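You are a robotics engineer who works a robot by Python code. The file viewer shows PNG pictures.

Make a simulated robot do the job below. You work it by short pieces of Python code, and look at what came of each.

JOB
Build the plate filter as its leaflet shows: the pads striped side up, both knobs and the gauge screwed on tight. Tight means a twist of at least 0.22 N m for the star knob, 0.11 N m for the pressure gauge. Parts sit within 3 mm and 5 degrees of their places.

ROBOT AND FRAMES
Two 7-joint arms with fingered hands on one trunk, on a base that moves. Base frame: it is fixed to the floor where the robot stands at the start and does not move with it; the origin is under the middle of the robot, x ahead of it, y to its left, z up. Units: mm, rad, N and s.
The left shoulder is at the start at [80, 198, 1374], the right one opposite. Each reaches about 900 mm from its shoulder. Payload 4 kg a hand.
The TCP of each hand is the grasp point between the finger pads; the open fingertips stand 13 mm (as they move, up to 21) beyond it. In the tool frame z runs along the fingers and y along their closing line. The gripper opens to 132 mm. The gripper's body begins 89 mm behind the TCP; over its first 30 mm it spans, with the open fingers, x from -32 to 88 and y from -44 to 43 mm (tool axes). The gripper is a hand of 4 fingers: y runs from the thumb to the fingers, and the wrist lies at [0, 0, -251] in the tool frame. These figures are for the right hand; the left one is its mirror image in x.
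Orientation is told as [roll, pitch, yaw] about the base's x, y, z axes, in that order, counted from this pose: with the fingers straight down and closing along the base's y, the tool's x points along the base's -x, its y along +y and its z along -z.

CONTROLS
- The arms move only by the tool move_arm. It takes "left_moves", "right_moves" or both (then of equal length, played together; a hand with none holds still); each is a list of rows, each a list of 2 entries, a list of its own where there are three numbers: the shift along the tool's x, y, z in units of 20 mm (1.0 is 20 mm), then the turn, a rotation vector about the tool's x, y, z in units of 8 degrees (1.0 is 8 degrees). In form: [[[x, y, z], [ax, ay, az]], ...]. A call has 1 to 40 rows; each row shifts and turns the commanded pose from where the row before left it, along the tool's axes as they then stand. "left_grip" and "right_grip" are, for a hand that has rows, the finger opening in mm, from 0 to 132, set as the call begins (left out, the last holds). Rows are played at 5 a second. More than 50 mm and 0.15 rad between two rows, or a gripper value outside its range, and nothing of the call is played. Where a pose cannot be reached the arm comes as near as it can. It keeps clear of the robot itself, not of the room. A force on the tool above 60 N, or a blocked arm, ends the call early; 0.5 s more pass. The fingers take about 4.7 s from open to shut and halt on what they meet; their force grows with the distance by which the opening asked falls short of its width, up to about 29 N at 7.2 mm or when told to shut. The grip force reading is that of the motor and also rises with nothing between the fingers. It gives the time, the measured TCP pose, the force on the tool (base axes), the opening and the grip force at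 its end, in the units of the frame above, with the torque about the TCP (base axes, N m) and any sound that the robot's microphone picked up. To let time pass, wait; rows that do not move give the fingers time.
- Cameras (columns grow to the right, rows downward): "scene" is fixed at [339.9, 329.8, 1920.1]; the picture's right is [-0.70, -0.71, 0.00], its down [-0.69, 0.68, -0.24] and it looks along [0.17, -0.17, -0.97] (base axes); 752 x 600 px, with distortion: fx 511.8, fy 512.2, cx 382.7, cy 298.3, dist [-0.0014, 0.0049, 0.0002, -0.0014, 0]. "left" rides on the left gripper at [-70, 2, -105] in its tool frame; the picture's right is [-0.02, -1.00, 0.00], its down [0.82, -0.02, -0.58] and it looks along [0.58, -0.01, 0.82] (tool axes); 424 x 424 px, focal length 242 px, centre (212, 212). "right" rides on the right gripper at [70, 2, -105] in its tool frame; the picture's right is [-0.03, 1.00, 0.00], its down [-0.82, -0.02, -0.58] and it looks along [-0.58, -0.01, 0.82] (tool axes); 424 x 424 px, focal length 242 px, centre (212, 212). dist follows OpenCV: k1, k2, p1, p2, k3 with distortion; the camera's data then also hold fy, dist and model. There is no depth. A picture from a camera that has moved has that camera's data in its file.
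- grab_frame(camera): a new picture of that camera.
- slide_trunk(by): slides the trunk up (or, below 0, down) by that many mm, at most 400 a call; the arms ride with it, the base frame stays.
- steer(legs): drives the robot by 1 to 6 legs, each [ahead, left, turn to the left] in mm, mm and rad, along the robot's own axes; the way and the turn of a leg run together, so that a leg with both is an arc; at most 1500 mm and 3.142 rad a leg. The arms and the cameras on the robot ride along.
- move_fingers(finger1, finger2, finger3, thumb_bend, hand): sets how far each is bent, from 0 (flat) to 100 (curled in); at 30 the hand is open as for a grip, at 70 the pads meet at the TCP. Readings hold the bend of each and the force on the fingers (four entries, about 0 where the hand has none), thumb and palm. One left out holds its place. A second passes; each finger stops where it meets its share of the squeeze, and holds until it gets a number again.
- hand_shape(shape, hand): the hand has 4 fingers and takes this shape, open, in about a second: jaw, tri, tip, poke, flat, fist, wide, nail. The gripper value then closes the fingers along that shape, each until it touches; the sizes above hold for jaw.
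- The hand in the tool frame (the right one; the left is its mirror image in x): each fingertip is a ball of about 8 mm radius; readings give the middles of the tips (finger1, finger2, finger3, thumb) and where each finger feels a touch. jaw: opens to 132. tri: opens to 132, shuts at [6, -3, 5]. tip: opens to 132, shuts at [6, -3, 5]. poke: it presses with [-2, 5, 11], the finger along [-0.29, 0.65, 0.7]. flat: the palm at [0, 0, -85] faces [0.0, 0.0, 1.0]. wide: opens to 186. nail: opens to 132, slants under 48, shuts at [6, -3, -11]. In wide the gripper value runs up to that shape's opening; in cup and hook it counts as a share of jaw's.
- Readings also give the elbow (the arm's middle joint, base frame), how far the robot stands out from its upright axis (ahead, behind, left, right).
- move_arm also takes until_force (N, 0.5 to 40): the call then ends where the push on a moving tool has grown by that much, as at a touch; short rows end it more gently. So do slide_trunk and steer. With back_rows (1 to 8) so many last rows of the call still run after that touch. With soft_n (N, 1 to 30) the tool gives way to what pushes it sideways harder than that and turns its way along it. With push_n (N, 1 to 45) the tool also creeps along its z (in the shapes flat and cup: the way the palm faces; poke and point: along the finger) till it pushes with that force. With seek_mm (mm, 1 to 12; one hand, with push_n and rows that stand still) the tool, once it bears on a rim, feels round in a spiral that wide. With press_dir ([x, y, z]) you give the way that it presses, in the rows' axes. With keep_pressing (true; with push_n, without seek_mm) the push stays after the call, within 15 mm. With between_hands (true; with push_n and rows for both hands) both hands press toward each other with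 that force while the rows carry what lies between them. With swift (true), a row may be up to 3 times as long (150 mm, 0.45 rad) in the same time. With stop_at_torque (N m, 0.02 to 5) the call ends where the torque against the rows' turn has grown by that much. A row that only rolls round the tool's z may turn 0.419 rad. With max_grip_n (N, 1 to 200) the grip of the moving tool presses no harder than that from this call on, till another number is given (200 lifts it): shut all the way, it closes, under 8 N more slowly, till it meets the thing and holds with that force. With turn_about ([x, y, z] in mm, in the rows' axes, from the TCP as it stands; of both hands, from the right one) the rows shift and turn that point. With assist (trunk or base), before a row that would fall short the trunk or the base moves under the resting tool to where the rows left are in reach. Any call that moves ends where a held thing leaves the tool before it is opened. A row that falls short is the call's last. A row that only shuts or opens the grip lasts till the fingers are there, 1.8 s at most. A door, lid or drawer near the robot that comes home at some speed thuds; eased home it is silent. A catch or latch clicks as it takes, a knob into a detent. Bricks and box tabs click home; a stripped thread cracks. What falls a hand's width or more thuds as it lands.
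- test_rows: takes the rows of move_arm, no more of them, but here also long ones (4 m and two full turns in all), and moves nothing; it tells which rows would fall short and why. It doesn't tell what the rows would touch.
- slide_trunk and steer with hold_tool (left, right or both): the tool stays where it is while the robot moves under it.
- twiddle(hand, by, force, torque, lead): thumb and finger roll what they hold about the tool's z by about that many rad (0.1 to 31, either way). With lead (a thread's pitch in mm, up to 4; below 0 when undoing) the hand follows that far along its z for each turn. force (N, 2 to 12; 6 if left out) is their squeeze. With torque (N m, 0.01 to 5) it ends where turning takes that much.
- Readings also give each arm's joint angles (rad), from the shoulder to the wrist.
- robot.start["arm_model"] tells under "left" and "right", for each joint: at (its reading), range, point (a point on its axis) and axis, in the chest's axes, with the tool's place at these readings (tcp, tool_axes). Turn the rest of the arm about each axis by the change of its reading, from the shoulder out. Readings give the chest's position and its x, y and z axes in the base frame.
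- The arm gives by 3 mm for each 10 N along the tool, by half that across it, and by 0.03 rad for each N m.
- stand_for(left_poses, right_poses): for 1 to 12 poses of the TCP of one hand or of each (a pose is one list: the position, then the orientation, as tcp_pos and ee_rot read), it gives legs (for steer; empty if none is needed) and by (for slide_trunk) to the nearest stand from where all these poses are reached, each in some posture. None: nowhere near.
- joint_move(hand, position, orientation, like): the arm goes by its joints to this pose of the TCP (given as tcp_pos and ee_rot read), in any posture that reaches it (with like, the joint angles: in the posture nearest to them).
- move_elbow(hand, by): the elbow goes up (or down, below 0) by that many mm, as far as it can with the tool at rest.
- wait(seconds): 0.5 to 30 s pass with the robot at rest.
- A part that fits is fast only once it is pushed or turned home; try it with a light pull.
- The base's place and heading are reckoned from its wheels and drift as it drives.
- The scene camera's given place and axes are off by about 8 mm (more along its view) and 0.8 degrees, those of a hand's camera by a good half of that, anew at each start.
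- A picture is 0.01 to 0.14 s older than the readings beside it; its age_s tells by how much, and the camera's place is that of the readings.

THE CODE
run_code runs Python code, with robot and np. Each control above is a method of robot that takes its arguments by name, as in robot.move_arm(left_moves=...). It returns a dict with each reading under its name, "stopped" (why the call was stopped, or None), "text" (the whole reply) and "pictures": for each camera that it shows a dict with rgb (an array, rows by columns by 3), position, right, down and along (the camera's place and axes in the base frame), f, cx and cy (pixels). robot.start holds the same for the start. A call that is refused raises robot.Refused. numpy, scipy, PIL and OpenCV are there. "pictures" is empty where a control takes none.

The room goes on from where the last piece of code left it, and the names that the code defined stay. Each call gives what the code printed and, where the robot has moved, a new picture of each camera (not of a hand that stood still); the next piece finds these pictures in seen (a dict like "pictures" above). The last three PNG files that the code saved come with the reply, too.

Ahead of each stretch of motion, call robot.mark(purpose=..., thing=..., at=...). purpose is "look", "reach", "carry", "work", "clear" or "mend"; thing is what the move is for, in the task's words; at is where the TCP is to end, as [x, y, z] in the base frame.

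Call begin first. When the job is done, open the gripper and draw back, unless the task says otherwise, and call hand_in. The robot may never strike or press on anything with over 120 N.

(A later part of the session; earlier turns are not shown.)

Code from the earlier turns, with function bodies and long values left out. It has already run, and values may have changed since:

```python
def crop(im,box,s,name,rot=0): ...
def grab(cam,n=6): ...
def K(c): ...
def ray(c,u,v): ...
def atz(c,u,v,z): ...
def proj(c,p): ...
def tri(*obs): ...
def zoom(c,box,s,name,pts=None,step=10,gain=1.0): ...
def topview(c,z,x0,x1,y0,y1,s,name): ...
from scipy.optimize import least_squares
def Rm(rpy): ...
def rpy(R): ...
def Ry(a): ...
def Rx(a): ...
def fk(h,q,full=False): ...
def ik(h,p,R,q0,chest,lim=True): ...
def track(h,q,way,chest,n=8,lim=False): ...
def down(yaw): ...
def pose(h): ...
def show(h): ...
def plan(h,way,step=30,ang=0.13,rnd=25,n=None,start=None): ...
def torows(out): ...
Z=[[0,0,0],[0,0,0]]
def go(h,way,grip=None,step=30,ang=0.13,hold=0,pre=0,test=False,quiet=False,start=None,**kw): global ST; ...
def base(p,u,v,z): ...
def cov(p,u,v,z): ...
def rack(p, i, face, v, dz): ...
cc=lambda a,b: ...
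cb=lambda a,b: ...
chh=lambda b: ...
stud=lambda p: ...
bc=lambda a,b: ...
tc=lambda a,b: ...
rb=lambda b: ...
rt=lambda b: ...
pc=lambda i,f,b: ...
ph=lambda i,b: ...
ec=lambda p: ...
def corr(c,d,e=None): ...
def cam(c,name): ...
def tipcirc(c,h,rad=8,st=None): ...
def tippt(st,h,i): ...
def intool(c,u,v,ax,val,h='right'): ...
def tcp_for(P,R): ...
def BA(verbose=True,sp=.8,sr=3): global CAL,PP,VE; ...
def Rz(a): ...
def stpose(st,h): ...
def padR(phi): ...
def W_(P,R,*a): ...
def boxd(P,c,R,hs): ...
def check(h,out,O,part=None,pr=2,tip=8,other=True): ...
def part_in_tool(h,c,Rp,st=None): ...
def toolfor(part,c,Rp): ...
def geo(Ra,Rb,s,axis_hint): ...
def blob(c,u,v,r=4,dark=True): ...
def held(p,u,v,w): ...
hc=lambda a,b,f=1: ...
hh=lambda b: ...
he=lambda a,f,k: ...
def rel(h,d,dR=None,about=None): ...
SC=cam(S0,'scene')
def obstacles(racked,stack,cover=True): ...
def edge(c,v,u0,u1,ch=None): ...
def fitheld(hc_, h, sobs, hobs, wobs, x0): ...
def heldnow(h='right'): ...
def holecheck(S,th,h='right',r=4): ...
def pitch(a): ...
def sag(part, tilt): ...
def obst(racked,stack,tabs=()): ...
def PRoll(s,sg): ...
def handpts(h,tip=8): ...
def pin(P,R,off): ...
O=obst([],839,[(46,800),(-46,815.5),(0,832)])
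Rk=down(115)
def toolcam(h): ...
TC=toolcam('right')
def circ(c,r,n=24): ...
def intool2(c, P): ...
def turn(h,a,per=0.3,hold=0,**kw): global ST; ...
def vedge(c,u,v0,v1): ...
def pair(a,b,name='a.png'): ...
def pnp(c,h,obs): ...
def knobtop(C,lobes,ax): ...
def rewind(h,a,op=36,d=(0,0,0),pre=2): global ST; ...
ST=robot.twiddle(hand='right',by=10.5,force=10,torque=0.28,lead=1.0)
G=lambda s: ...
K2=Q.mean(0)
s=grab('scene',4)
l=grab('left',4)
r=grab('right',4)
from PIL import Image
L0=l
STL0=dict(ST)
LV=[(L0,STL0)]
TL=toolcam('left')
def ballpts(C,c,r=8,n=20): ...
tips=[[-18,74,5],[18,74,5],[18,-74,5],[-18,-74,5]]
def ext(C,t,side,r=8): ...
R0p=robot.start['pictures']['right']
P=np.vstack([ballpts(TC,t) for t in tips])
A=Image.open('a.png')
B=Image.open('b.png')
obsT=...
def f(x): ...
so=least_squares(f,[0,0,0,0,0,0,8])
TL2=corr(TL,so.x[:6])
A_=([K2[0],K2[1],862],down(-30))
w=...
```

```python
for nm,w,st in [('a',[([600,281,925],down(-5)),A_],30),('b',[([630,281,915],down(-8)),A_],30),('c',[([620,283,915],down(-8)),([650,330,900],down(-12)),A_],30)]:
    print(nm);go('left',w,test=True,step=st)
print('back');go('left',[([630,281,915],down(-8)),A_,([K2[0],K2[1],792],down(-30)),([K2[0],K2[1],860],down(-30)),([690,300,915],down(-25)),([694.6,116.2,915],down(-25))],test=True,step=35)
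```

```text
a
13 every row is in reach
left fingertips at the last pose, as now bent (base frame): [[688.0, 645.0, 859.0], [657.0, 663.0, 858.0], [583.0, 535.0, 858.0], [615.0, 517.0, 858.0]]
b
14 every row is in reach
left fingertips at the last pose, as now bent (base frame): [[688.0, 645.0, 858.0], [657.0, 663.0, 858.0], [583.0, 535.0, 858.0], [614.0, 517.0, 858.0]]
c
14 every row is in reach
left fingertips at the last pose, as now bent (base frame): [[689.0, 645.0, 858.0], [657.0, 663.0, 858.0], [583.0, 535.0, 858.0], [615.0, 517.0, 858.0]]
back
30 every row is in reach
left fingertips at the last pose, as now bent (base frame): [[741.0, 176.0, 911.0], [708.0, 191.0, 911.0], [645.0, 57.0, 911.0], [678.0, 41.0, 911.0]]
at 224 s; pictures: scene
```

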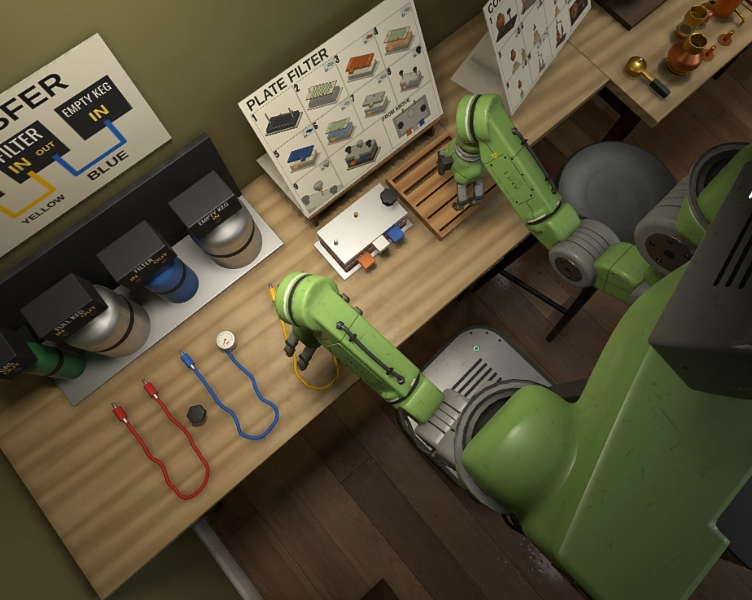

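```python
robot.mark(purpose='reach',thing='star knob',at=[float(K2[0]),float(K2[1]),792])
w=[([600,281,925],down(-5)),([K2[0]-2,K2[1]-15,855],down(-29)),([K2[0],K2[1],832],down(-30),20)]
go('left',w,test=True)
go('left',w,grip=50,hold=1)
L1=grab('left');STL1=dict(ST);LV.append((L1,STL1))
def incam(TCm,p,R):
    C=dict(TCm);C['position']=p+R@TCm['position']
    for k in('right','down','along'):C[k]=R@TCm[k]
    return C
C=incam(TL2,*pose('left'))
zoom(L1,(140,100,310,260),6,'a.png',np.vstack([proj(C,circ(K2,20,12)),proj(C,[K2])[None]]),gain=1.8)
```

```text
14 every row is in reach
left fingertips at the last pose, as now bent (base frame): [[689.0, 645.0, 829.0], [657.0, 663.0, 828.0], [583.0, 535.0, 828.0], [615.0, 517.0, 828.0]]
t 228.0 stopped: None
left pos [637.1, 591.1, 831.9] rot [0.002, 0.003, -0.522] F [-0.1, 0.2, -0.1] T [-0.02, -0.03, 0.02] gap 50.1 gf 0.0 [0.0, 0.0, 0.1, 0.0, 0.0, 0.0]
 q [0.695, 0.41, 0.564, 0.728, 0.716, -2.1, 1.072] elbow [399.1, 392.7, 1082.7] chest [147.8, 51.2, 1299.6] tips [[-18.0, 33.6, 5.4], [18.4, 32.9, 4.1], [18.2, -32.5, 5.5], [-17.7, -32.5, 4.8]]
  > left joints allow a turn about the tool's z of: [4.014, -1.92]
at 228 s; pictures: scene, left, a.png
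```

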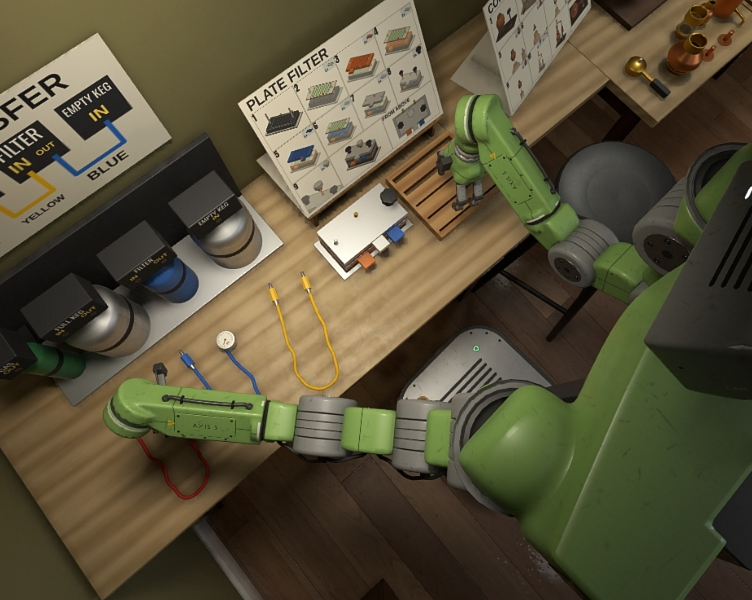

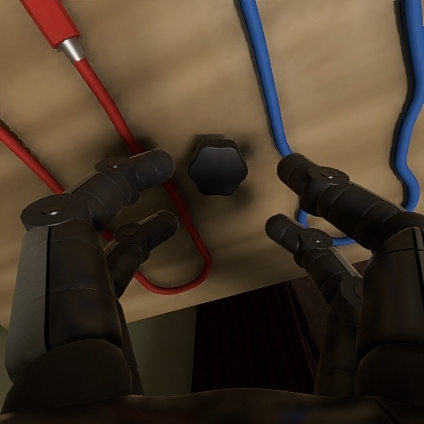

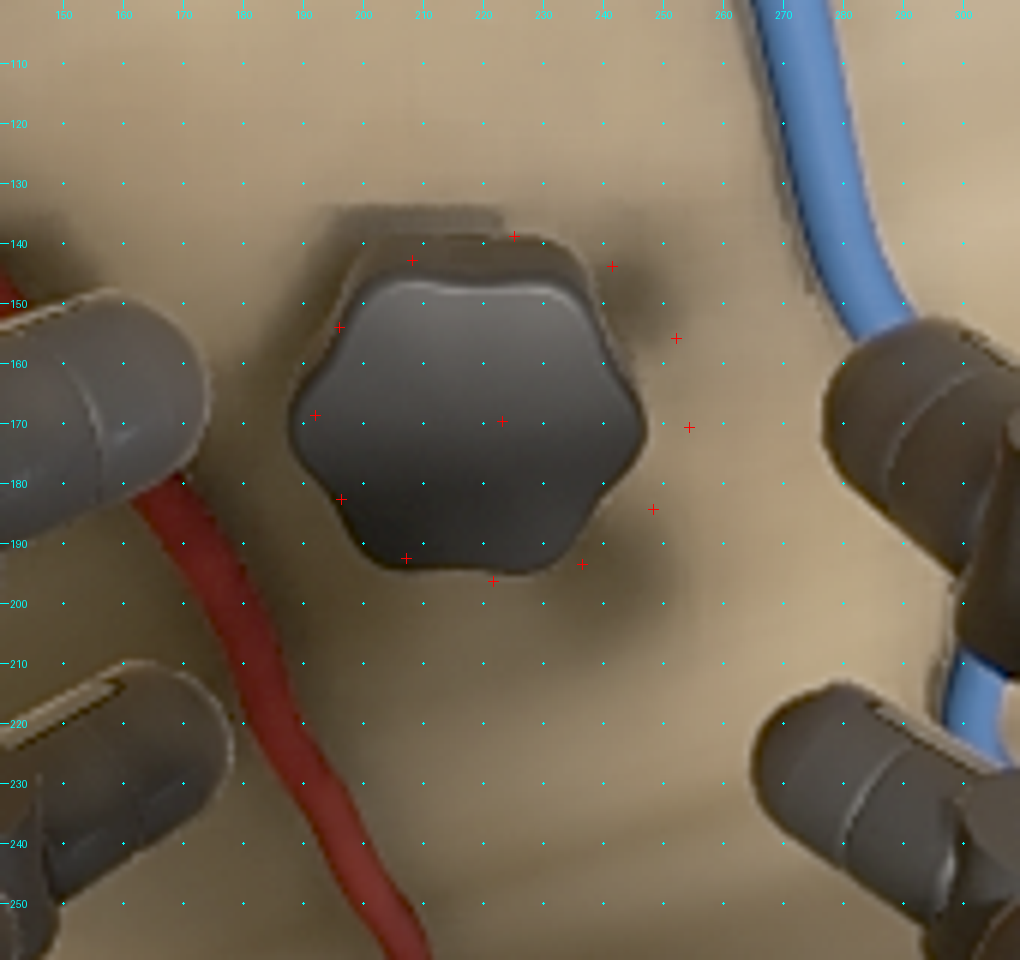

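```python
obsT2=obsT+[([-18,33,5],1,(174.8,147.5)),([18,33,5],1,(178.7,209.3)),([-18,-33,5],-1,(276.5,152.4)),([18,-33,5],-1,(264.5,213))]
def f(x):
    C=corr(TL,x[:6]);return np.concatenate([(ext(C,t,sd,x[6])-uv)/.4 for t,sd,uv in obsT2]+[x[:3]/3,x[3:6]/6,[(x[6]-8)/.3]])
so=least_squares(f,[0,0,0,0,0,0,8]);print(so.x,so.fun)
TL2=corr(TL,so.x[:6]);print(TL2['position'],proj(TL2,[0,0,0]))
C=incam(TL2,*pose('left'))
lob=[(188,170.5),(203,147),(233.5,148),(247,172),(229.5,194.3),(203,193.5)]
for z in(790,793,796):
    Q=np.array([atz(C,*uv,z) for uv in lob]);print(z,Q.mean(0),np.linalg.norm(Q-Q.mean(0),axis=1))
print(pose('left')[0],C['position'],L1['position'],pose('left')[1].T@(L1['position']-pose('left')[0]))
print(tri((C,*proj(C,Q.mean(0))),(SC,*proj(SC,K2))))
```

```text
[-3.38  1.54  2.56  2.12  2.38  0.67  8.17] [ 0.59 -1.51 -0.64 -1.19  0.76  0.46  0.97 -2.32  0.24  2.11 -0.46  1.21 -1.62  0.77  0.12  0.15 -1.13  0.51  0.85  0.35  0.4   0.11  0.58]
[ -68.38    7.6  -103.78] [223.91 204.31]
790 [636.58 594.73 790.  ] [19.32 19.14 19.01 19.57 19.35 19.36]
793 [637.9  594.08 793.  ] [18.92 18.75 18.62 19.17 18.96 18.96]
796 [639.21 593.43 796.  ] [18.52 18.35 18.23 18.77 18.56 18.56]
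[637.1 591.1 831.9] [700.33 563.25 935.49] [698.1 558.1 937.2] [ -69.01    2.02 -105.5 ]
(array([637.85, 592.03, 792.39]), [2.1, 2.1])
at 228 s; pictures: none, as the robot has not moved
```

```python
go('left',[rel('left',[0.8,3.0,-20]),rel('left',[0.8,3.0,-39.5])],grip=36,step=12,hold=1)
L2=grab('left');STL2=dict(ST)
C=incam(TL2,*pose('left'))
zoom(L2,(140,130,310,290),6,'a.png',np.vstack([proj(TL2,circ([0,0,0],19,12)),proj(TL2,[0,0,0])[None]]),gain=1.8)
```

```text
t 229.2 stopped: None
left pos [637.9, 592.1, 793.6] rot [-0.002, 0.004, -0.522] F [-0.3, -0.2, -0.1] T [0.04, -0.01, 0.0] gap 36.7 gf 0.0 [0.0, 0.0, 0.0, 0.0, 0.0, 0.1]
 q [0.696, 0.459, 0.45, 0.688, 0.632, -1.948, 0.986] elbow [399.5, 399.0, 1072.6] chest [148.0, 51.4, 1299.6] tips [[-17.6, 24.7, 5.8], [18.1, 25.2, 5.6], [18.4, -25.2, 5.3], [-18.1, -25.5, 5.1]]
  > left joints allow a turn about the tool's z of: [4.014, -2.094]
at 229 s; pictures: scene, left, a.png
```

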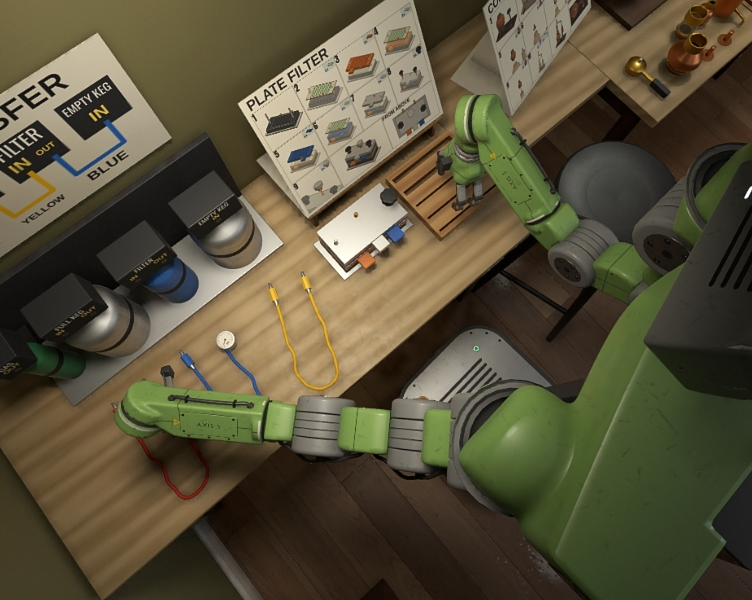

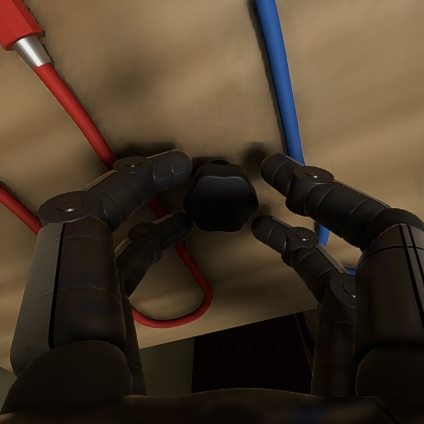

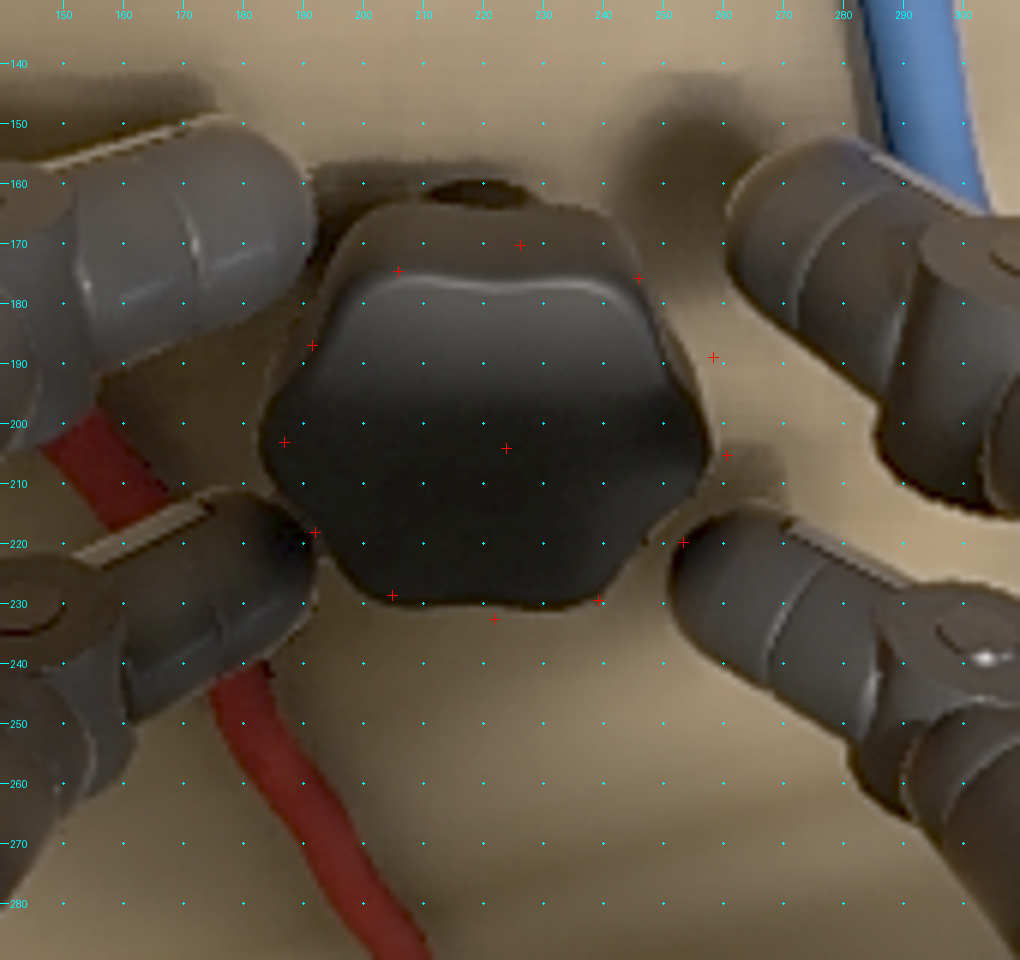

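```python
ST=robot.move_arm(left_moves=[[[0,1.5/20,0],[0,0,0]]]+[Z]*6,left_grip=0,max_grip_n=16);show('left')
L3=grab('left');STL3=dict(ST)
zoom(L3,(140,130,310,290),6,'a.png',np.vstack([proj(TL2,circ([0,0,0],19,12)),proj(TL2,[0,0,0])[None]]),gain=1.8)
R1p=np.array(rt(1)(PP));print(R1p)
p=pose('left')[0]
w=[(p+[0,0,35],down(-30),18),([655,500,880],down(-30)),([692,160,915],down(-26)),([R1p[0],R1p[1],908],down(-25),22)]
check('left',plan('left',w),O,tip=20)
go('left',w,test=True)
```

```text
t 230.7 stopped: None
left pos [638.0, 595.4, 794.0] rot [0.0, 0.002, -0.522] F [-0.2, -1.3, 0.4] T [0.0, -0.01, 0.02] gap 20.6 gf 16.5 [14.2, 13.9, 12.9, 0.0, 11.6, 0.1]
 q [0.698, 0.466, 0.445, 0.684, 0.63, -1.944, 0.983] elbow [404.5, 396.7, 1072.0] chest [148.0, 51.3, 1299.6] tips [[-17.5, 15.6, 4.1], [18.2, 16.1, 4.0], [18.2, -16.8, 4.5], [-18.0, -14.5, 4.3]]
  > left_mean force: [0.06, -0.02, 0.17]
  > left_touch: [[-14.0, 13.1, 4.6], [15.0, 12.5, 3.6], [14.3, -12.6, 4.9], [-14.9, -11.6, 3.9]]
  > left joints allow a turn about the tool's z of: [4.014, -2.094]
[694.61 116.21 858.19]
0 [638. 595. 794.]  hand:table 20 [ 0.7   0.48  0.43  0.67  0.62 -1.93  0.98] 0.0
1 [638. 595. 811.]  hand:table 37 [ 0.7   0.46  0.49  0.69  0.66 -2.    1.01] 0.0
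2 [639. 591. 828.]  hand:table 54 [ 0.69  0.42  0.55  0.71  0.7  -2.07  1.06] 0.0
3 [642. 571. 842.]  hand:table 68 [ 0.66  0.36  0.63  0.74  0.74 -2.15  1.13] 0.0
4 [647. 547. 855.]  hand:table 81 [ 0.62  0.29  0.72  0.77  0.79 -2.22  1.22] 0.0
5 [651. 522. 868.]  hand:table 94 [ 0.57  0.22  0.81  0.79  0.83 -2.29  1.31] 0.0
6 [655. 496. 879.]  hand:table 105 [ 0.52  0.16  0.88  0.8   0.87 -2.34  1.4 ] 0.0
7 [658. 468. 883.]  hand:table 109 [ 0.47  0.11  0.94  0.81  0.89 -2.37  1.48] 0.0
8 [662. 440. 886.]  hand:table 112 [ 0.41  0.06  1.    0.82  0.91 -2.39  1.55] 0.0
9 [665. 411. 889.]  hand:table 115 [ 0.35  0.01  1.04  0.83  0.92 -2.41  1.63] 0.0
10 [668. 383. 892.]  hand:table 118 [ 0.29 -0.02  1.08  0.83  0.93 -2.42  1.7 ] 0.0
11 [671. 355. 895.]  hand:table 121 [ 0.23 -0.05  1.12  0.83  0.93 -2.43  1.78] 0.0
12 [674. 326. 898.]  hand:table 124 [ 0.17 -0.07  1.15  0.82  0.94 -2.44  1.85] 0.0
13 [677. 298. 901.]  hand:table 127 [ 0.11 -0.08  1.17  0.8   0.94 -2.44  1.92] 0.0
14 [680. 270. 904.]  hand:stack 113 [ 0.05 -0.08  1.19  0.78  0.94 -2.44  1.99] 0.0
15 [683. 242. 907.]  hand:rod1 92 [-0.02 -0.07  1.2   0.76  0.94 -2.44  2.05] 0.0
16 [686. 213. 910.]  hand:rod1 73 [-0.08 -0.05  1.21  0.73  0.93 -2.43  2.12] 0.0
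17 [689. 185. 912.]  hand:rod1 55 [-0.14 -0.02  1.2   0.7   0.92 -2.42  2.18] 0.0
18 [692. 159. 914.]  hand:rod1 44 [-0.19  0.02  1.19  0.67  0.91 -2.41  2.22] 0.0
19 [693. 137. 911.]  hand:rod1 40 [-0.24  0.05  1.17  0.65  0.9  -2.38  2.26] 0.0
20 [695. 116. 908.]  hand:rod1 42 [-0.28  0.08  1.14  0.63  0.88 -2.36  2.29] 0.0
20 every row is in reach
left fingertips at the last pose, as now bent (base frame): [[716.0, 122.0, 905.0], [684.0, 137.0, 905.0], [670.0, 107.0, 905.0], [704.0, 94.0, 905.0]]
at 231 s; pictures: scene, left, a.png
```

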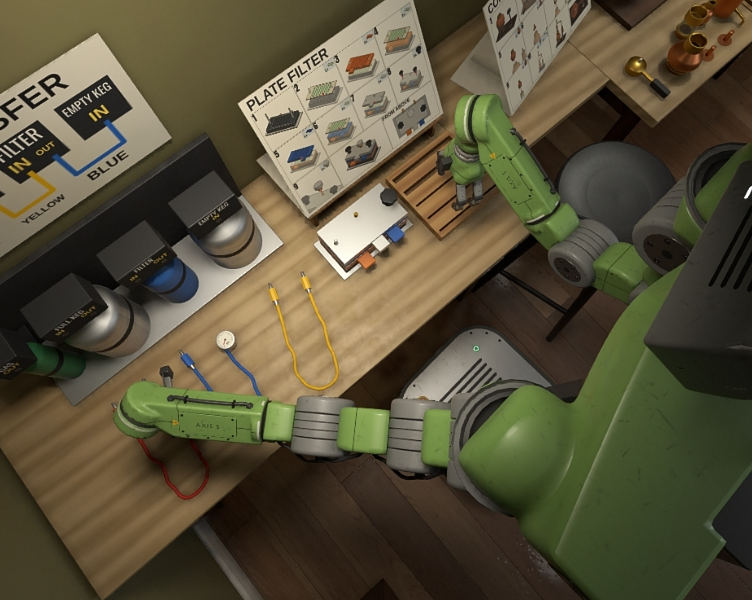

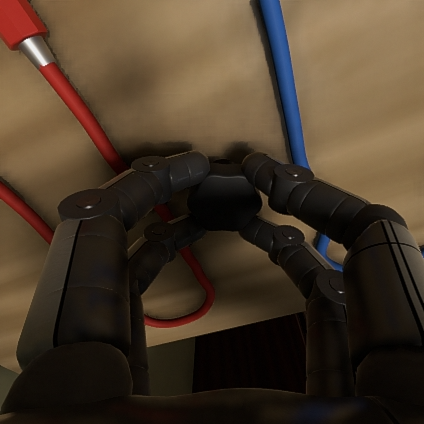

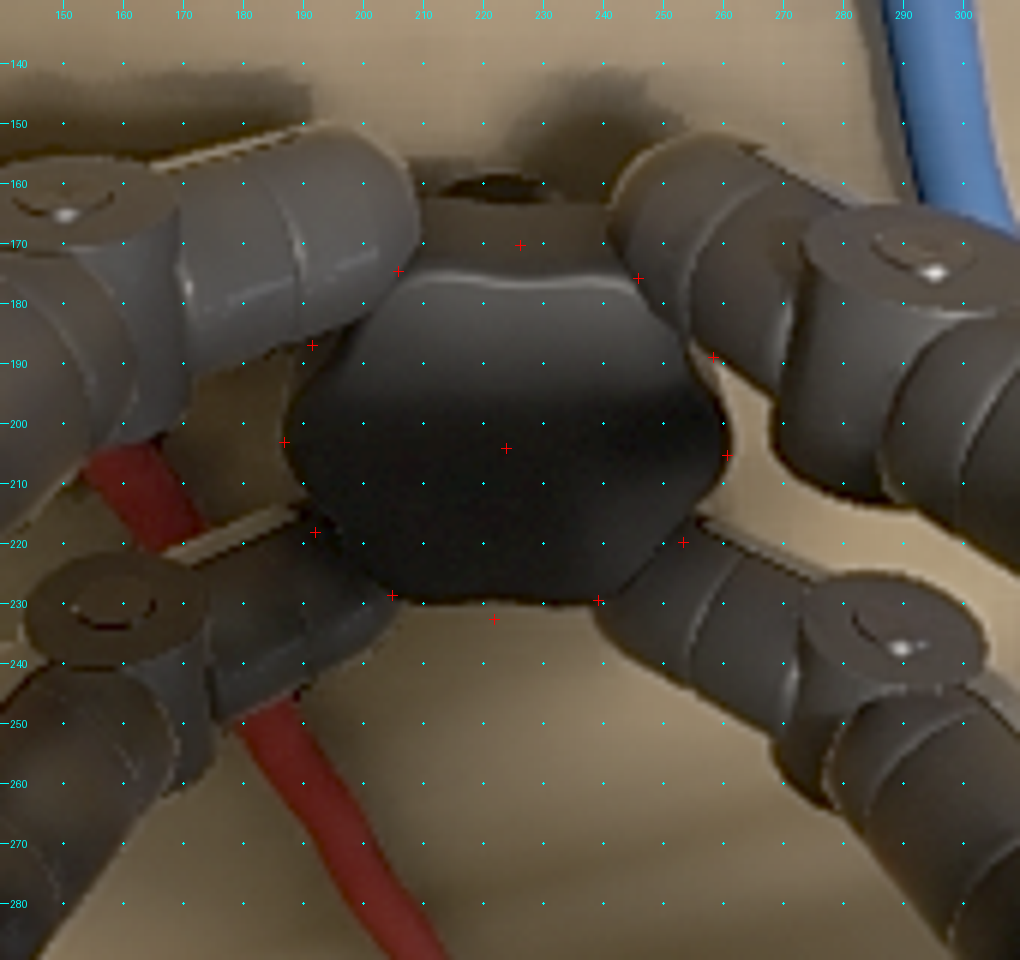

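```python
for uv in [(240,196),(196,238),(175,250),(125,287)]: print([atz(SC,*uv,z).round() for z in (950,1000,1050)])
O['kegs']=(np.array([900,480,930]),Rz(PP['ba']),[85,300,170])
w=[(p+[0,0,35],down(-30),18),([655,500,880],down(-27)),([692,160,913],down(-8)),([R1p[0],R1p[1],906],down(-5),22)]
pl=plan('left',w);check('left',pl[-4:],O,tip=20)
check('left',[(np.array([R1p[0],R1p[1],872]),down(y)) for y in range(-5,-320,-30)],O,tip=27)
```

```text
[array([872., 209., 950.]), array([ 845.,  216., 1000.]), array([ 818.,  222., 1050.])]
[array([864., 333., 950.]), array([ 837.,  333., 1000.]), array([ 810.,  333., 1050.])]
[array([873., 379., 950.]), array([ 846.,  377., 1000.]), array([ 819.,  375., 1050.])]
[array([882., 498., 950.]), array([ 854.,  490., 1000.]), array([ 827.,  481., 1050.])]
0 [689. 185. 911.]  hand:kegs 17 [-0.14 -0.05  1.34  0.54  0.84 -2.3   2.39] 0.1
1 [692. 159. 912.]  hand:kegs 28 [-0.19 -0.01  1.32  0.5   0.83 -2.29  2.46] 0.0
2 [693. 137. 909.]  hand:rod1 39 [-0.24  0.02  1.3   0.48  0.82 -2.27  2.51] 0.0
3 [695. 116. 906.]  hand:rod1 40 [-0.28  0.06  1.27  0.46  0.8  -2.24  2.56] 0.0
0 [695. 116. 872.]  hand:stack 20 [-0.28  0.07  1.12  0.57  0.77 -2.19  2.53] 0.0
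1 [695. 116. 872.]  hand:stack 20 [-0.28  0.08  1.05  0.65  0.8  -2.23  2.04] 0.0
2 [695. 116. 872.]  hand:stack 20 [-0.28  0.1   0.98  0.73  0.83 -2.28  1.54] 0.0
3 [695. 116. 872.]  hand:stack 20 [-0.28  0.12  0.91  0.81  0.86 -2.33  1.05] 0.0
4 [695. 116. 872.]  hand:stack 20 [-0.28  0.15  0.83  0.88  0.89 -2.37  0.56] 0.0
5 [695. 116. 872.]  hand:stack 20 [-0.28  0.18  0.75  0.96  0.92 -2.42  0.06] 0.0
6 [695. 116. 872.]  hand:stack 20 [-0.28  0.21  0.67  1.03  0.95 -2.46 -0.43] 0.0
7 [695. 116. 872.]  hand:stack 20 [-0.28  0.24  0.59  1.1   0.99 -2.5  -0.92] 0.0
8 [695. 116. 872.]  hand:stack 20 [-0.28  0.28  0.5   1.17  1.02 -2.54 -1.41] 0.0
9 [695. 116. 872.]  hand:stack 20 [-0.28  0.31  0.42  1.23  1.04 -2.58 -1.91] 0.0
10 [695. 116. 872.]  hand:stack 20 [-0.28  0.35  0.34  1.29  1.07 -2.61 -2.4 ] 0.0
at 231 s; pictures: none, as the robot has not moved
```

```python
def minclear(h,pl,O,tip,skip=()):
    HP=handpts(h,tip);best={}
    for p_,R_ in pl:
        P=HP[:,:3]@R_.T+p_
        for n,(c,Rb,hs) in O.items():
            if n in skip: continue
            best[n]=min(best.get(n,1e9),float((boxd(P,np.array(c),Rb,np.array(hs))-HP[:,3]).min()))
    b=sorted(best.items(),key=lambda t:t[1]);print([(n,round(v)) for n,v in b[:4]]);return b[0][1]
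w=[(p+[0,0,35],down(-30),18),([648,500,880],down(-28)),([680,175,913],down(-10)),([R1p[0],R1p[1],906],down(-5),22)]
m=minclear('left',plan('left',w),O,20,skip=('table',))
t=robot.test_rows(left_moves=torows(plan('left',w)))['text'];print(t)
assert m>19 and t.startswith('every')
robot.mark(purpose='carry',thing='star knob',at=[float(R1p[0]),float(R1p[1]),888])
go('left',w,hold=1)
L4=grab('left');STL4=dict(ST);Rr4=grab('right');S4=grab('scene',3)
C=incam(TL2,*pose('left'));CR=cam(Rr4,'right');p=pose('left')[0]
zoom(L4,(140,90,310,250),6,'a.png',np.vstack([proj(C,[R1p,R1p-[0,0,19.5]]),proj(TL2,[[0,0,32.5],[0,0,0]])]),gain=1.5)
zoom(Rr4,(170,310,280,400),9,'b.png',proj(CR,[R1p,R1p-[0,0,19.5],p-[0,0,32.5]]),gain=1.5)
```

```text
[('kegs', 28), ('rod1', 38), ('stack', 54), ('stud', 64)]
every row is in reach
left fingertips at the last pose, as now bent (base frame): [[713.0, 130.0, 903.0], [677.0, 133.0, 903.0], [674.0, 100.0, 903.0], [711.0, 99.0, 903.0]]
t 236.1 stopped: None
left pos [693.1, 115.6, 908.0] rot [0.001, -0.003, -0.091] F [-0.3, -0.3, 0.0] T [0.02, 0.05, 0.0] gap 20.4 gf 16.0 [14.1, 14.2, 13.7, 0.0, 11.8, 0.0]
 q [-0.278, 0.056, 1.176, 0.63, 0.88, -2.361, 2.642] elbow [399.6, 197.6, 1104.2] chest [147.8, 50.4, 1295.7] tips [[-17.5, 15.6, 4.1], [18.2, 16.1, 4.0], [18.2, -16.8, 4.5], [-18.0, -14.5, 4.3]]
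  > left_touch: [[-14.7, 13.1, 4.1], [14.7, 13.3, 5.2], [15.3, -14.1, 4.8], [-15.3, -12.3, 3.6]]
  > left joints allow a turn about the tool's z of: [5.934, -0.524]
at 236 s; pictures: scene, left, a.png, b.png
```

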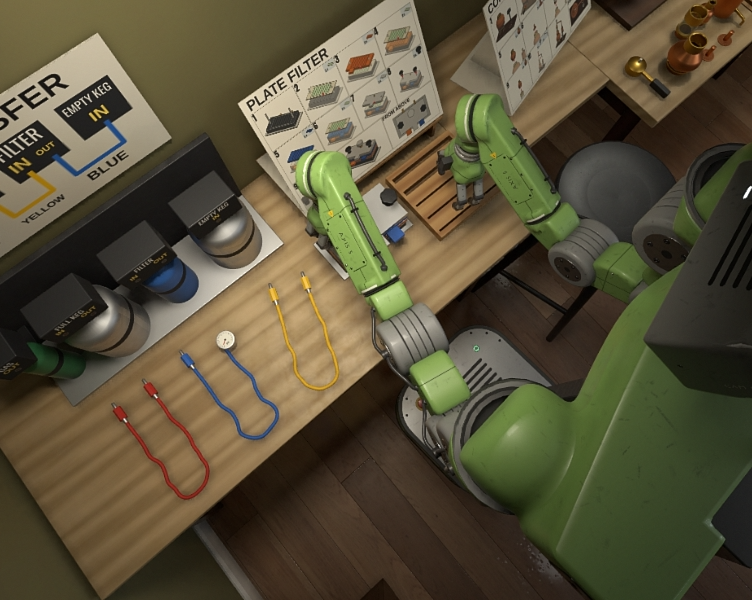

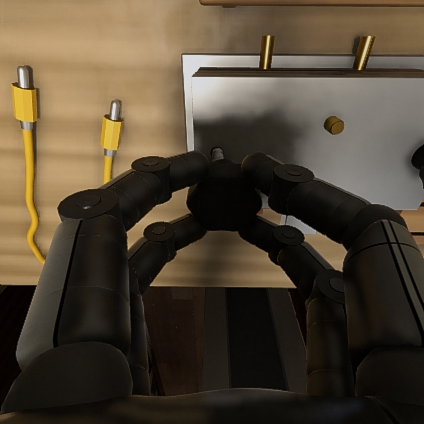

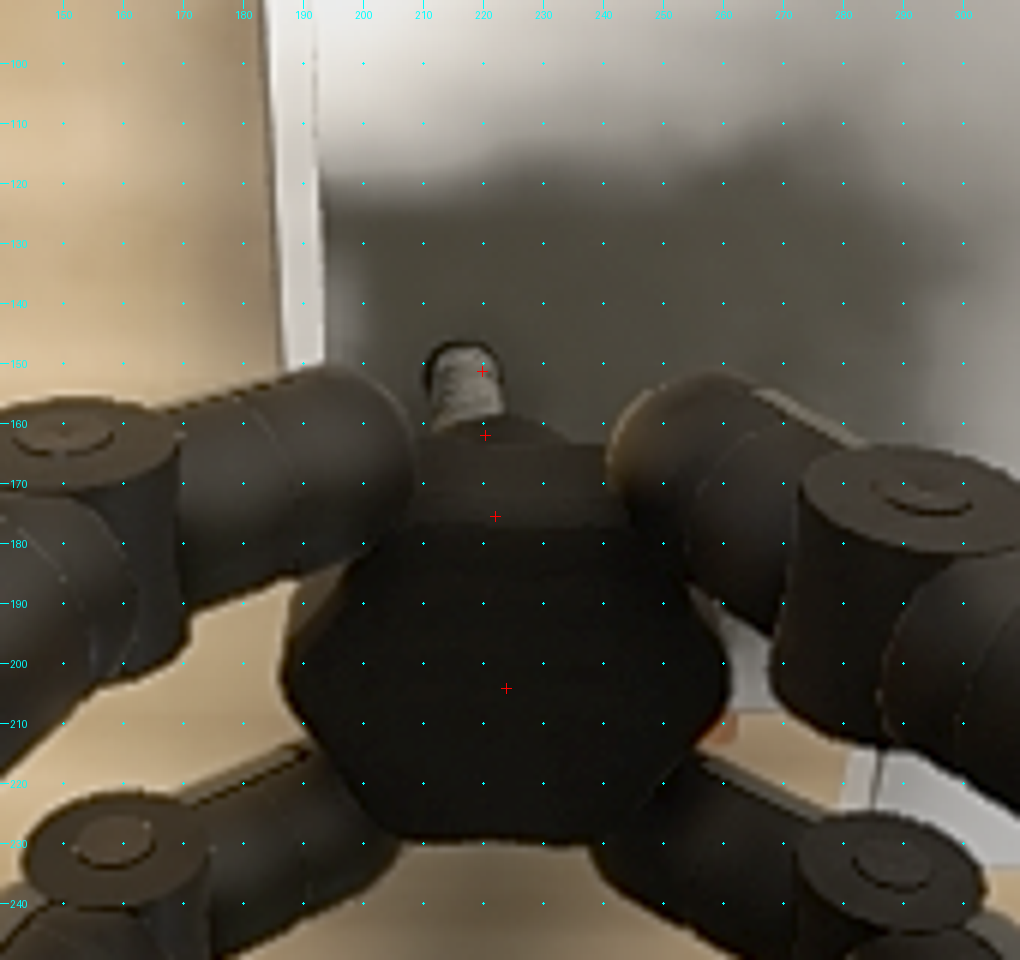

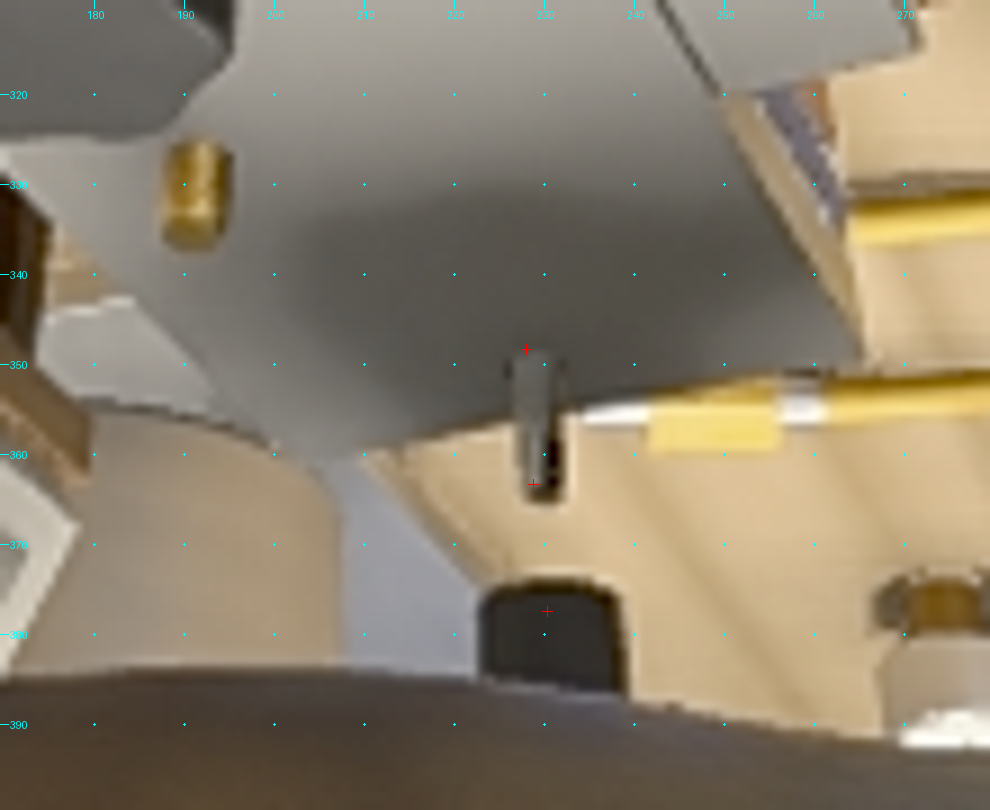

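```python
rb=atz(C,216.6,152,839);print('left cam rod rel',rb-p,'tilt',pose('left')[1][:,2])
e=[(edge(Rr4,v,224,229)+edge(Rr4,v,230,235))/2 for v in(358,360,362)];k=[(edge(Rr4,v,219,226)+edge(Rr4,v,235,242))/2 for v in(378,380,382)];print(e,k)
print(proj(CR,[R1p+[0,0,dz] for dz in(-4,0,17,21)]))
go('left',[rel('left',[1.5,2.9,-7]),rel('left',[1.5,2.9,-13])],step=6,hold=1)
L5=grab('left');STL5=dict(ST);Rr5=grab('right')
C=incam(TL2,*pose('left'));p=pose('left')[0]
zoom(L5,(170,120,280,210),9,'a.png',np.vstack([proj(TL2,[[0,0,p[2]-839],[0,0,32.5],[0,0,0]])]),gain=1.8)
zoom(Rr5,(200,335,260,395),14,'b.png',gain=1.5)
```

```text
left cam rod rel [  1.38   3.09 -69.  ] tilt [ 0.  0. -1.]
[229.45499999999998, 229.54500000000002, 229.88] [230.63, 230.895, 230.995]
[[228.59 360.11]
 [228.75 363.29]
 [229.49 377.54]
 [229.68 381.08]]
t 237.4 stopped: None
left pos [693.9, 117.7, 893.7] rot [0.001, -0.004, -0.086] F [-0.1, -0.6, -0.7] T [-0.03, 0.0, -0.02] gap 20.7 gf 16.0 [14.7, 14.3, 15.0, 0.0, 11.7, 0.1]
 q [-0.271, 0.063, 1.134, 0.641, 0.848, -2.316, 2.608] elbow [399.5, 200.0, 1101.3] chest [147.8, 50.3, 1295.7] tips [[-17.5, 15.6, 4.1], [18.2, 16.1, 4.0], [17.8, -14.7, 4.0], [-18.0, -14.5, 4.3]]
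  > left_touch: [[-14.0, 13.4, 4.0], [15.3, 13.3, 5.1], [15.0, -11.6, 4.1], [-14.9, -12.2, 3.4]]
  > left joints allow a turn about the tool's z of: [5.934, -0.524]
at 237 s; pictures: scene, left, a.png, b.png
```

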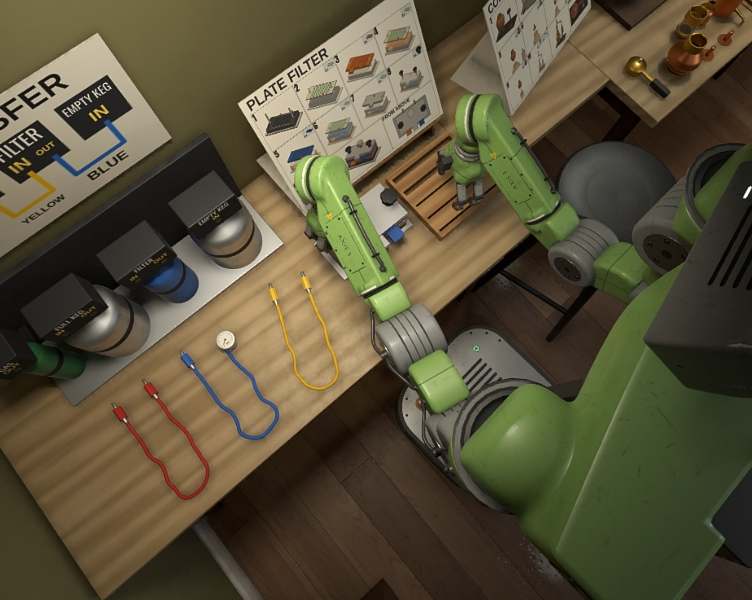

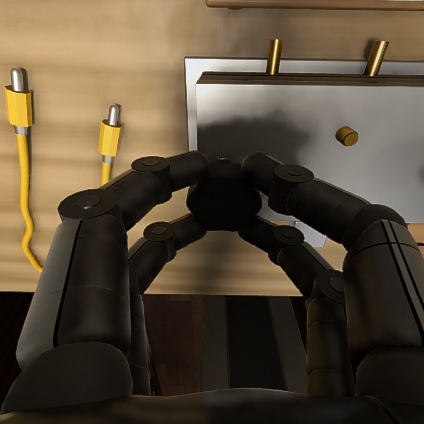

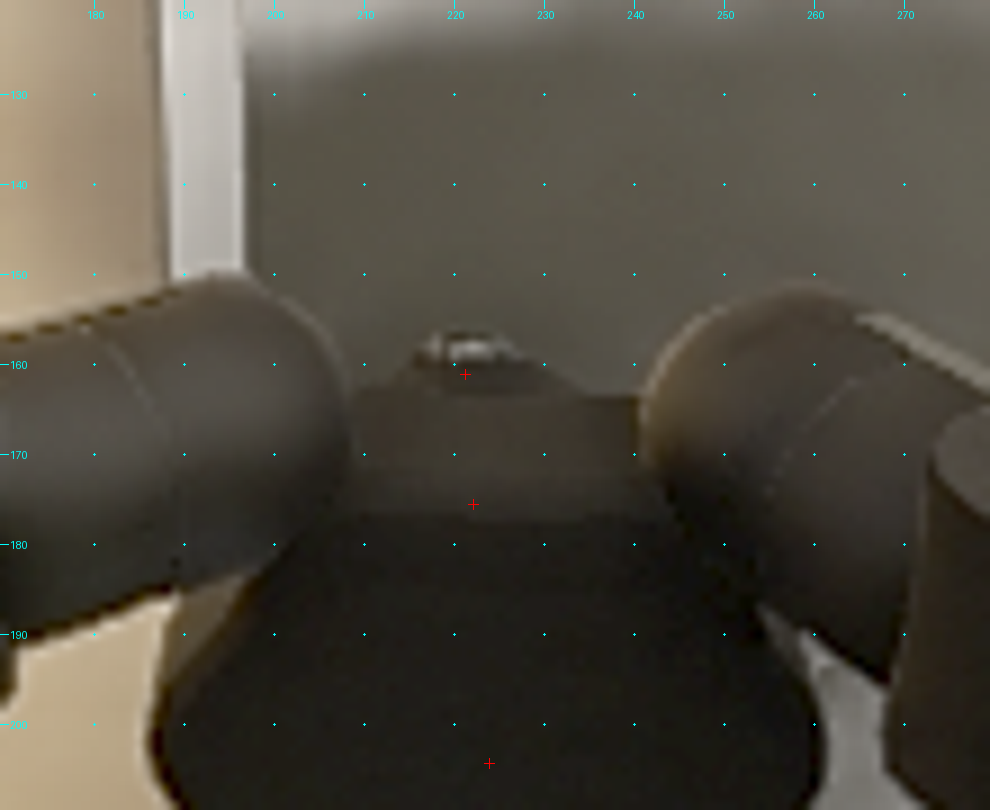

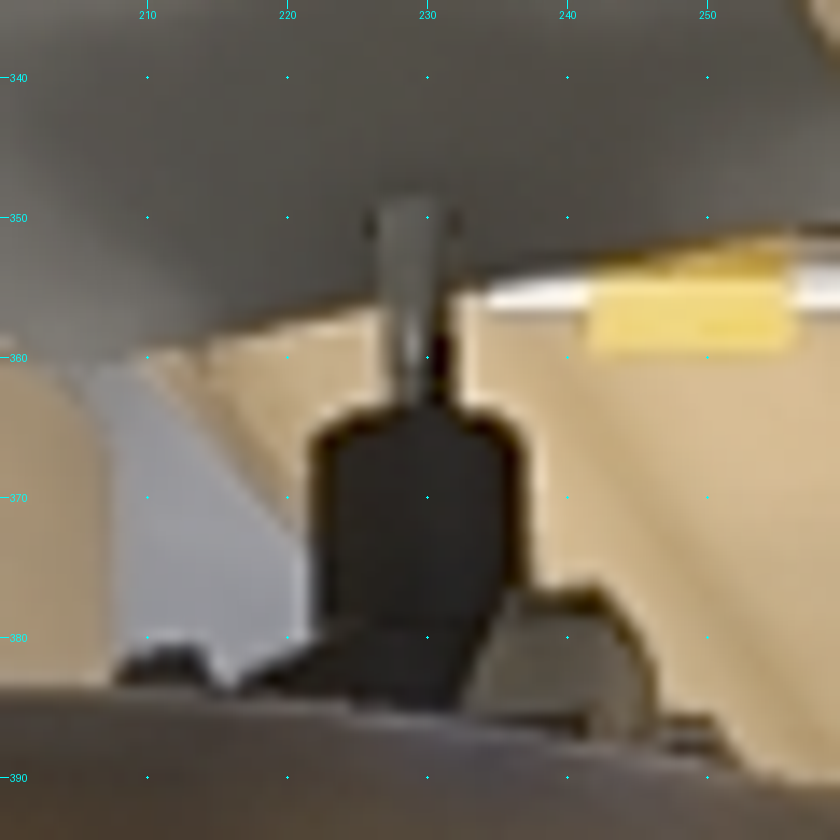

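```python
go('left',[rel('left',[-0.5,0.3,-2]),rel('left',[-0.5,0.3,-18])],step=2,until_force=2.5)
Rr6=grab('right');L6=grab('left');p=pose('left')[0]
zoom(L6,(170,130,280,240),8,'a.png',np.vstack([proj(TL2,[[0,0,p[2]-839],[0,0,32.5],[0,0,0]])]),gain=1.8)
zoom(Rr6,(200,335,260,395),14,'b.png',gain=1.5)
```

```text
t 239.9 stopped: stopped in row 10 (left hand): the force on the tool changed by as much as was asked; the commanded pose now lies on the row's line, as far along as the tool got
left pos [695.0, 118.0, 879.3] rot [0.001, 0.0, -0.086] F [-2.6, -1.5, -3.4] T [-0.01, -0.02, 0.0] gap 20.8 gf 16.1 [13.3, 15.7, 17.1, 0.0, 14.5, 0.0]
 q [-0.271, 0.061, 1.096, 0.649, 0.819, -2.267, 2.576] elbow [399.5, 202.2, 1095.5] chest [147.8, 50.0, 1295.7] tips [[-17.5, 15.6, 4.1], [18.2, 16.1, 4.0], [17.7, -17.9, 4.0], [-17.4, -15.8, 3.8]]
  > left_touch: [[-14.6, 13.7, 4.2], [15.3, 13.1, 4.9], [15.3, -12.6, 4.0], [-15.4, -11.6, 4.1]]
  > left joints allow a turn about the tool's z of: [5.934, -0.524]
  > stopped in row 10 (left hand): the force on the tool changed by as much as was asked; the commanded pose now lies on the row's line, as far along as the tool got
at 240 s; pictures: scene, left, a.png, b.png
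```

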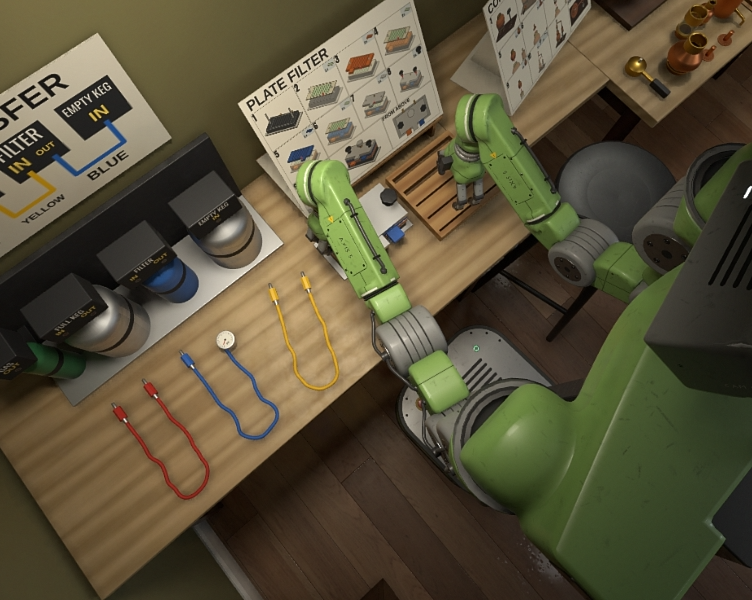

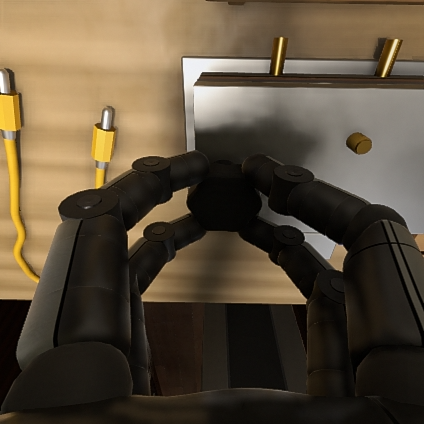

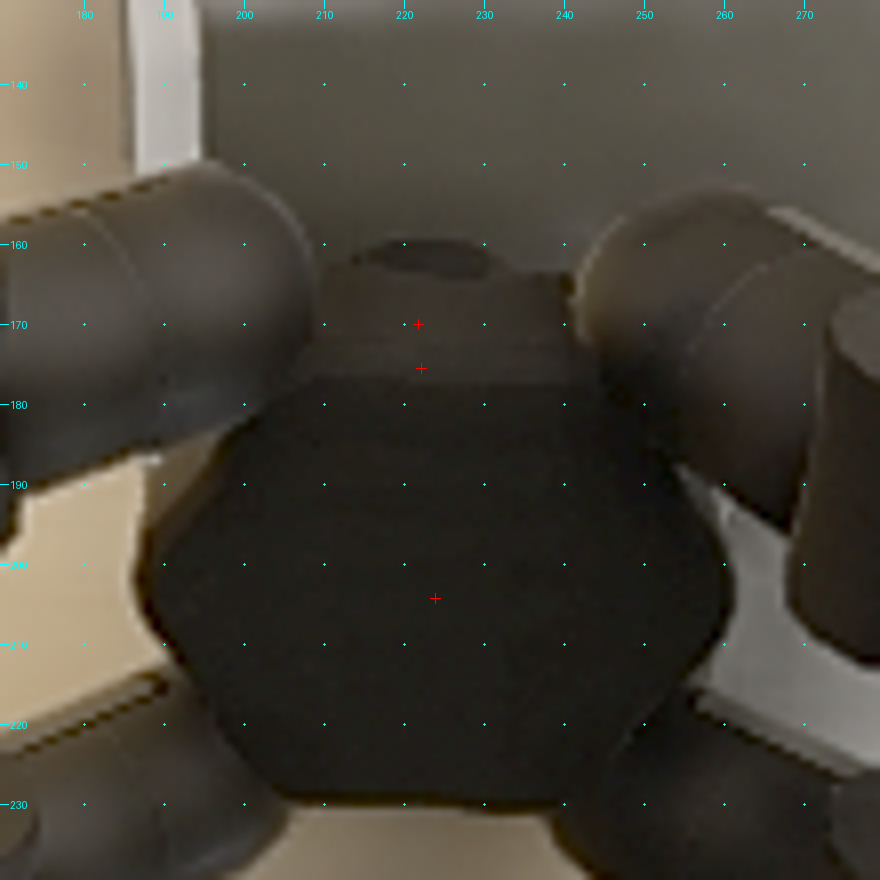

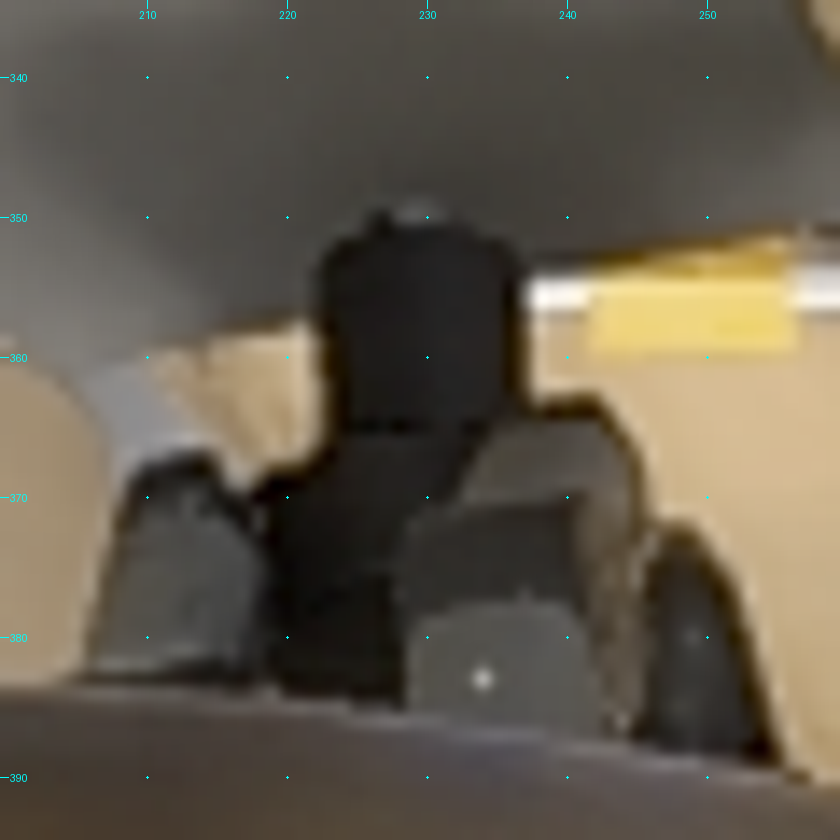

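```python
robot.mark(purpose='work',thing='star knob',at=[694.5,117.5,873])
turn('left',5.4,per=.3,push_n=2,soft_n=4,stop_at_torque=.18)
def kv(name='a.png'):
    global Lk,Rk
    Rk=grab('right',4);Lk=grab('left',4)
    zoom(Lk,(170,130,280,240),7,'a.png',proj(TL2,circ([0,0,0],19,12)),gain=1.8)
    zoom(Rk,(202,335,257,390),14,'b.png',gain=1.5)
    Image.fromarray(np.hstack([np.array(Image.open('a.png')),np.array(Image.open('b.png'))])).save('a.png')
    import os;os.remove('b.png')
kv()
```

```text
t 244.0 stopped: None
left pos [693.8, 117.0, 875.8] rot [-0.007, -0.002, 0.789] F [-1.8, -1.3, 1.2] T [0.05, 0.04, 0.01] gap 20.6 gf 15.8 [15.2, 17.1, 16.4, 0.0, 14.0, 0.0]
 q [-0.269, 0.311, 0.414, 1.276, 1.105, -2.646, -2.55] elbow [408.1, 196.8, 1035.5] chest [147.3, 50.1, 1295.7] tips [[-18.3, 15.4, 3.9], [18.2, 16.1, 4.0], [17.7, -17.9, 4.0], [-19.4, -15.6, 3.4]]
  > left_touch: [[-14.1, 13.0, 4.8], [14.2, 12.4, 4.1], [14.9, -12.9, 4.9], [-15.4, -12.3, 3.6]]
  > left joints allow a turn about the tool's z of: [0.524, -5.934]
at 244 s; pictures: scene, left, a.png
```

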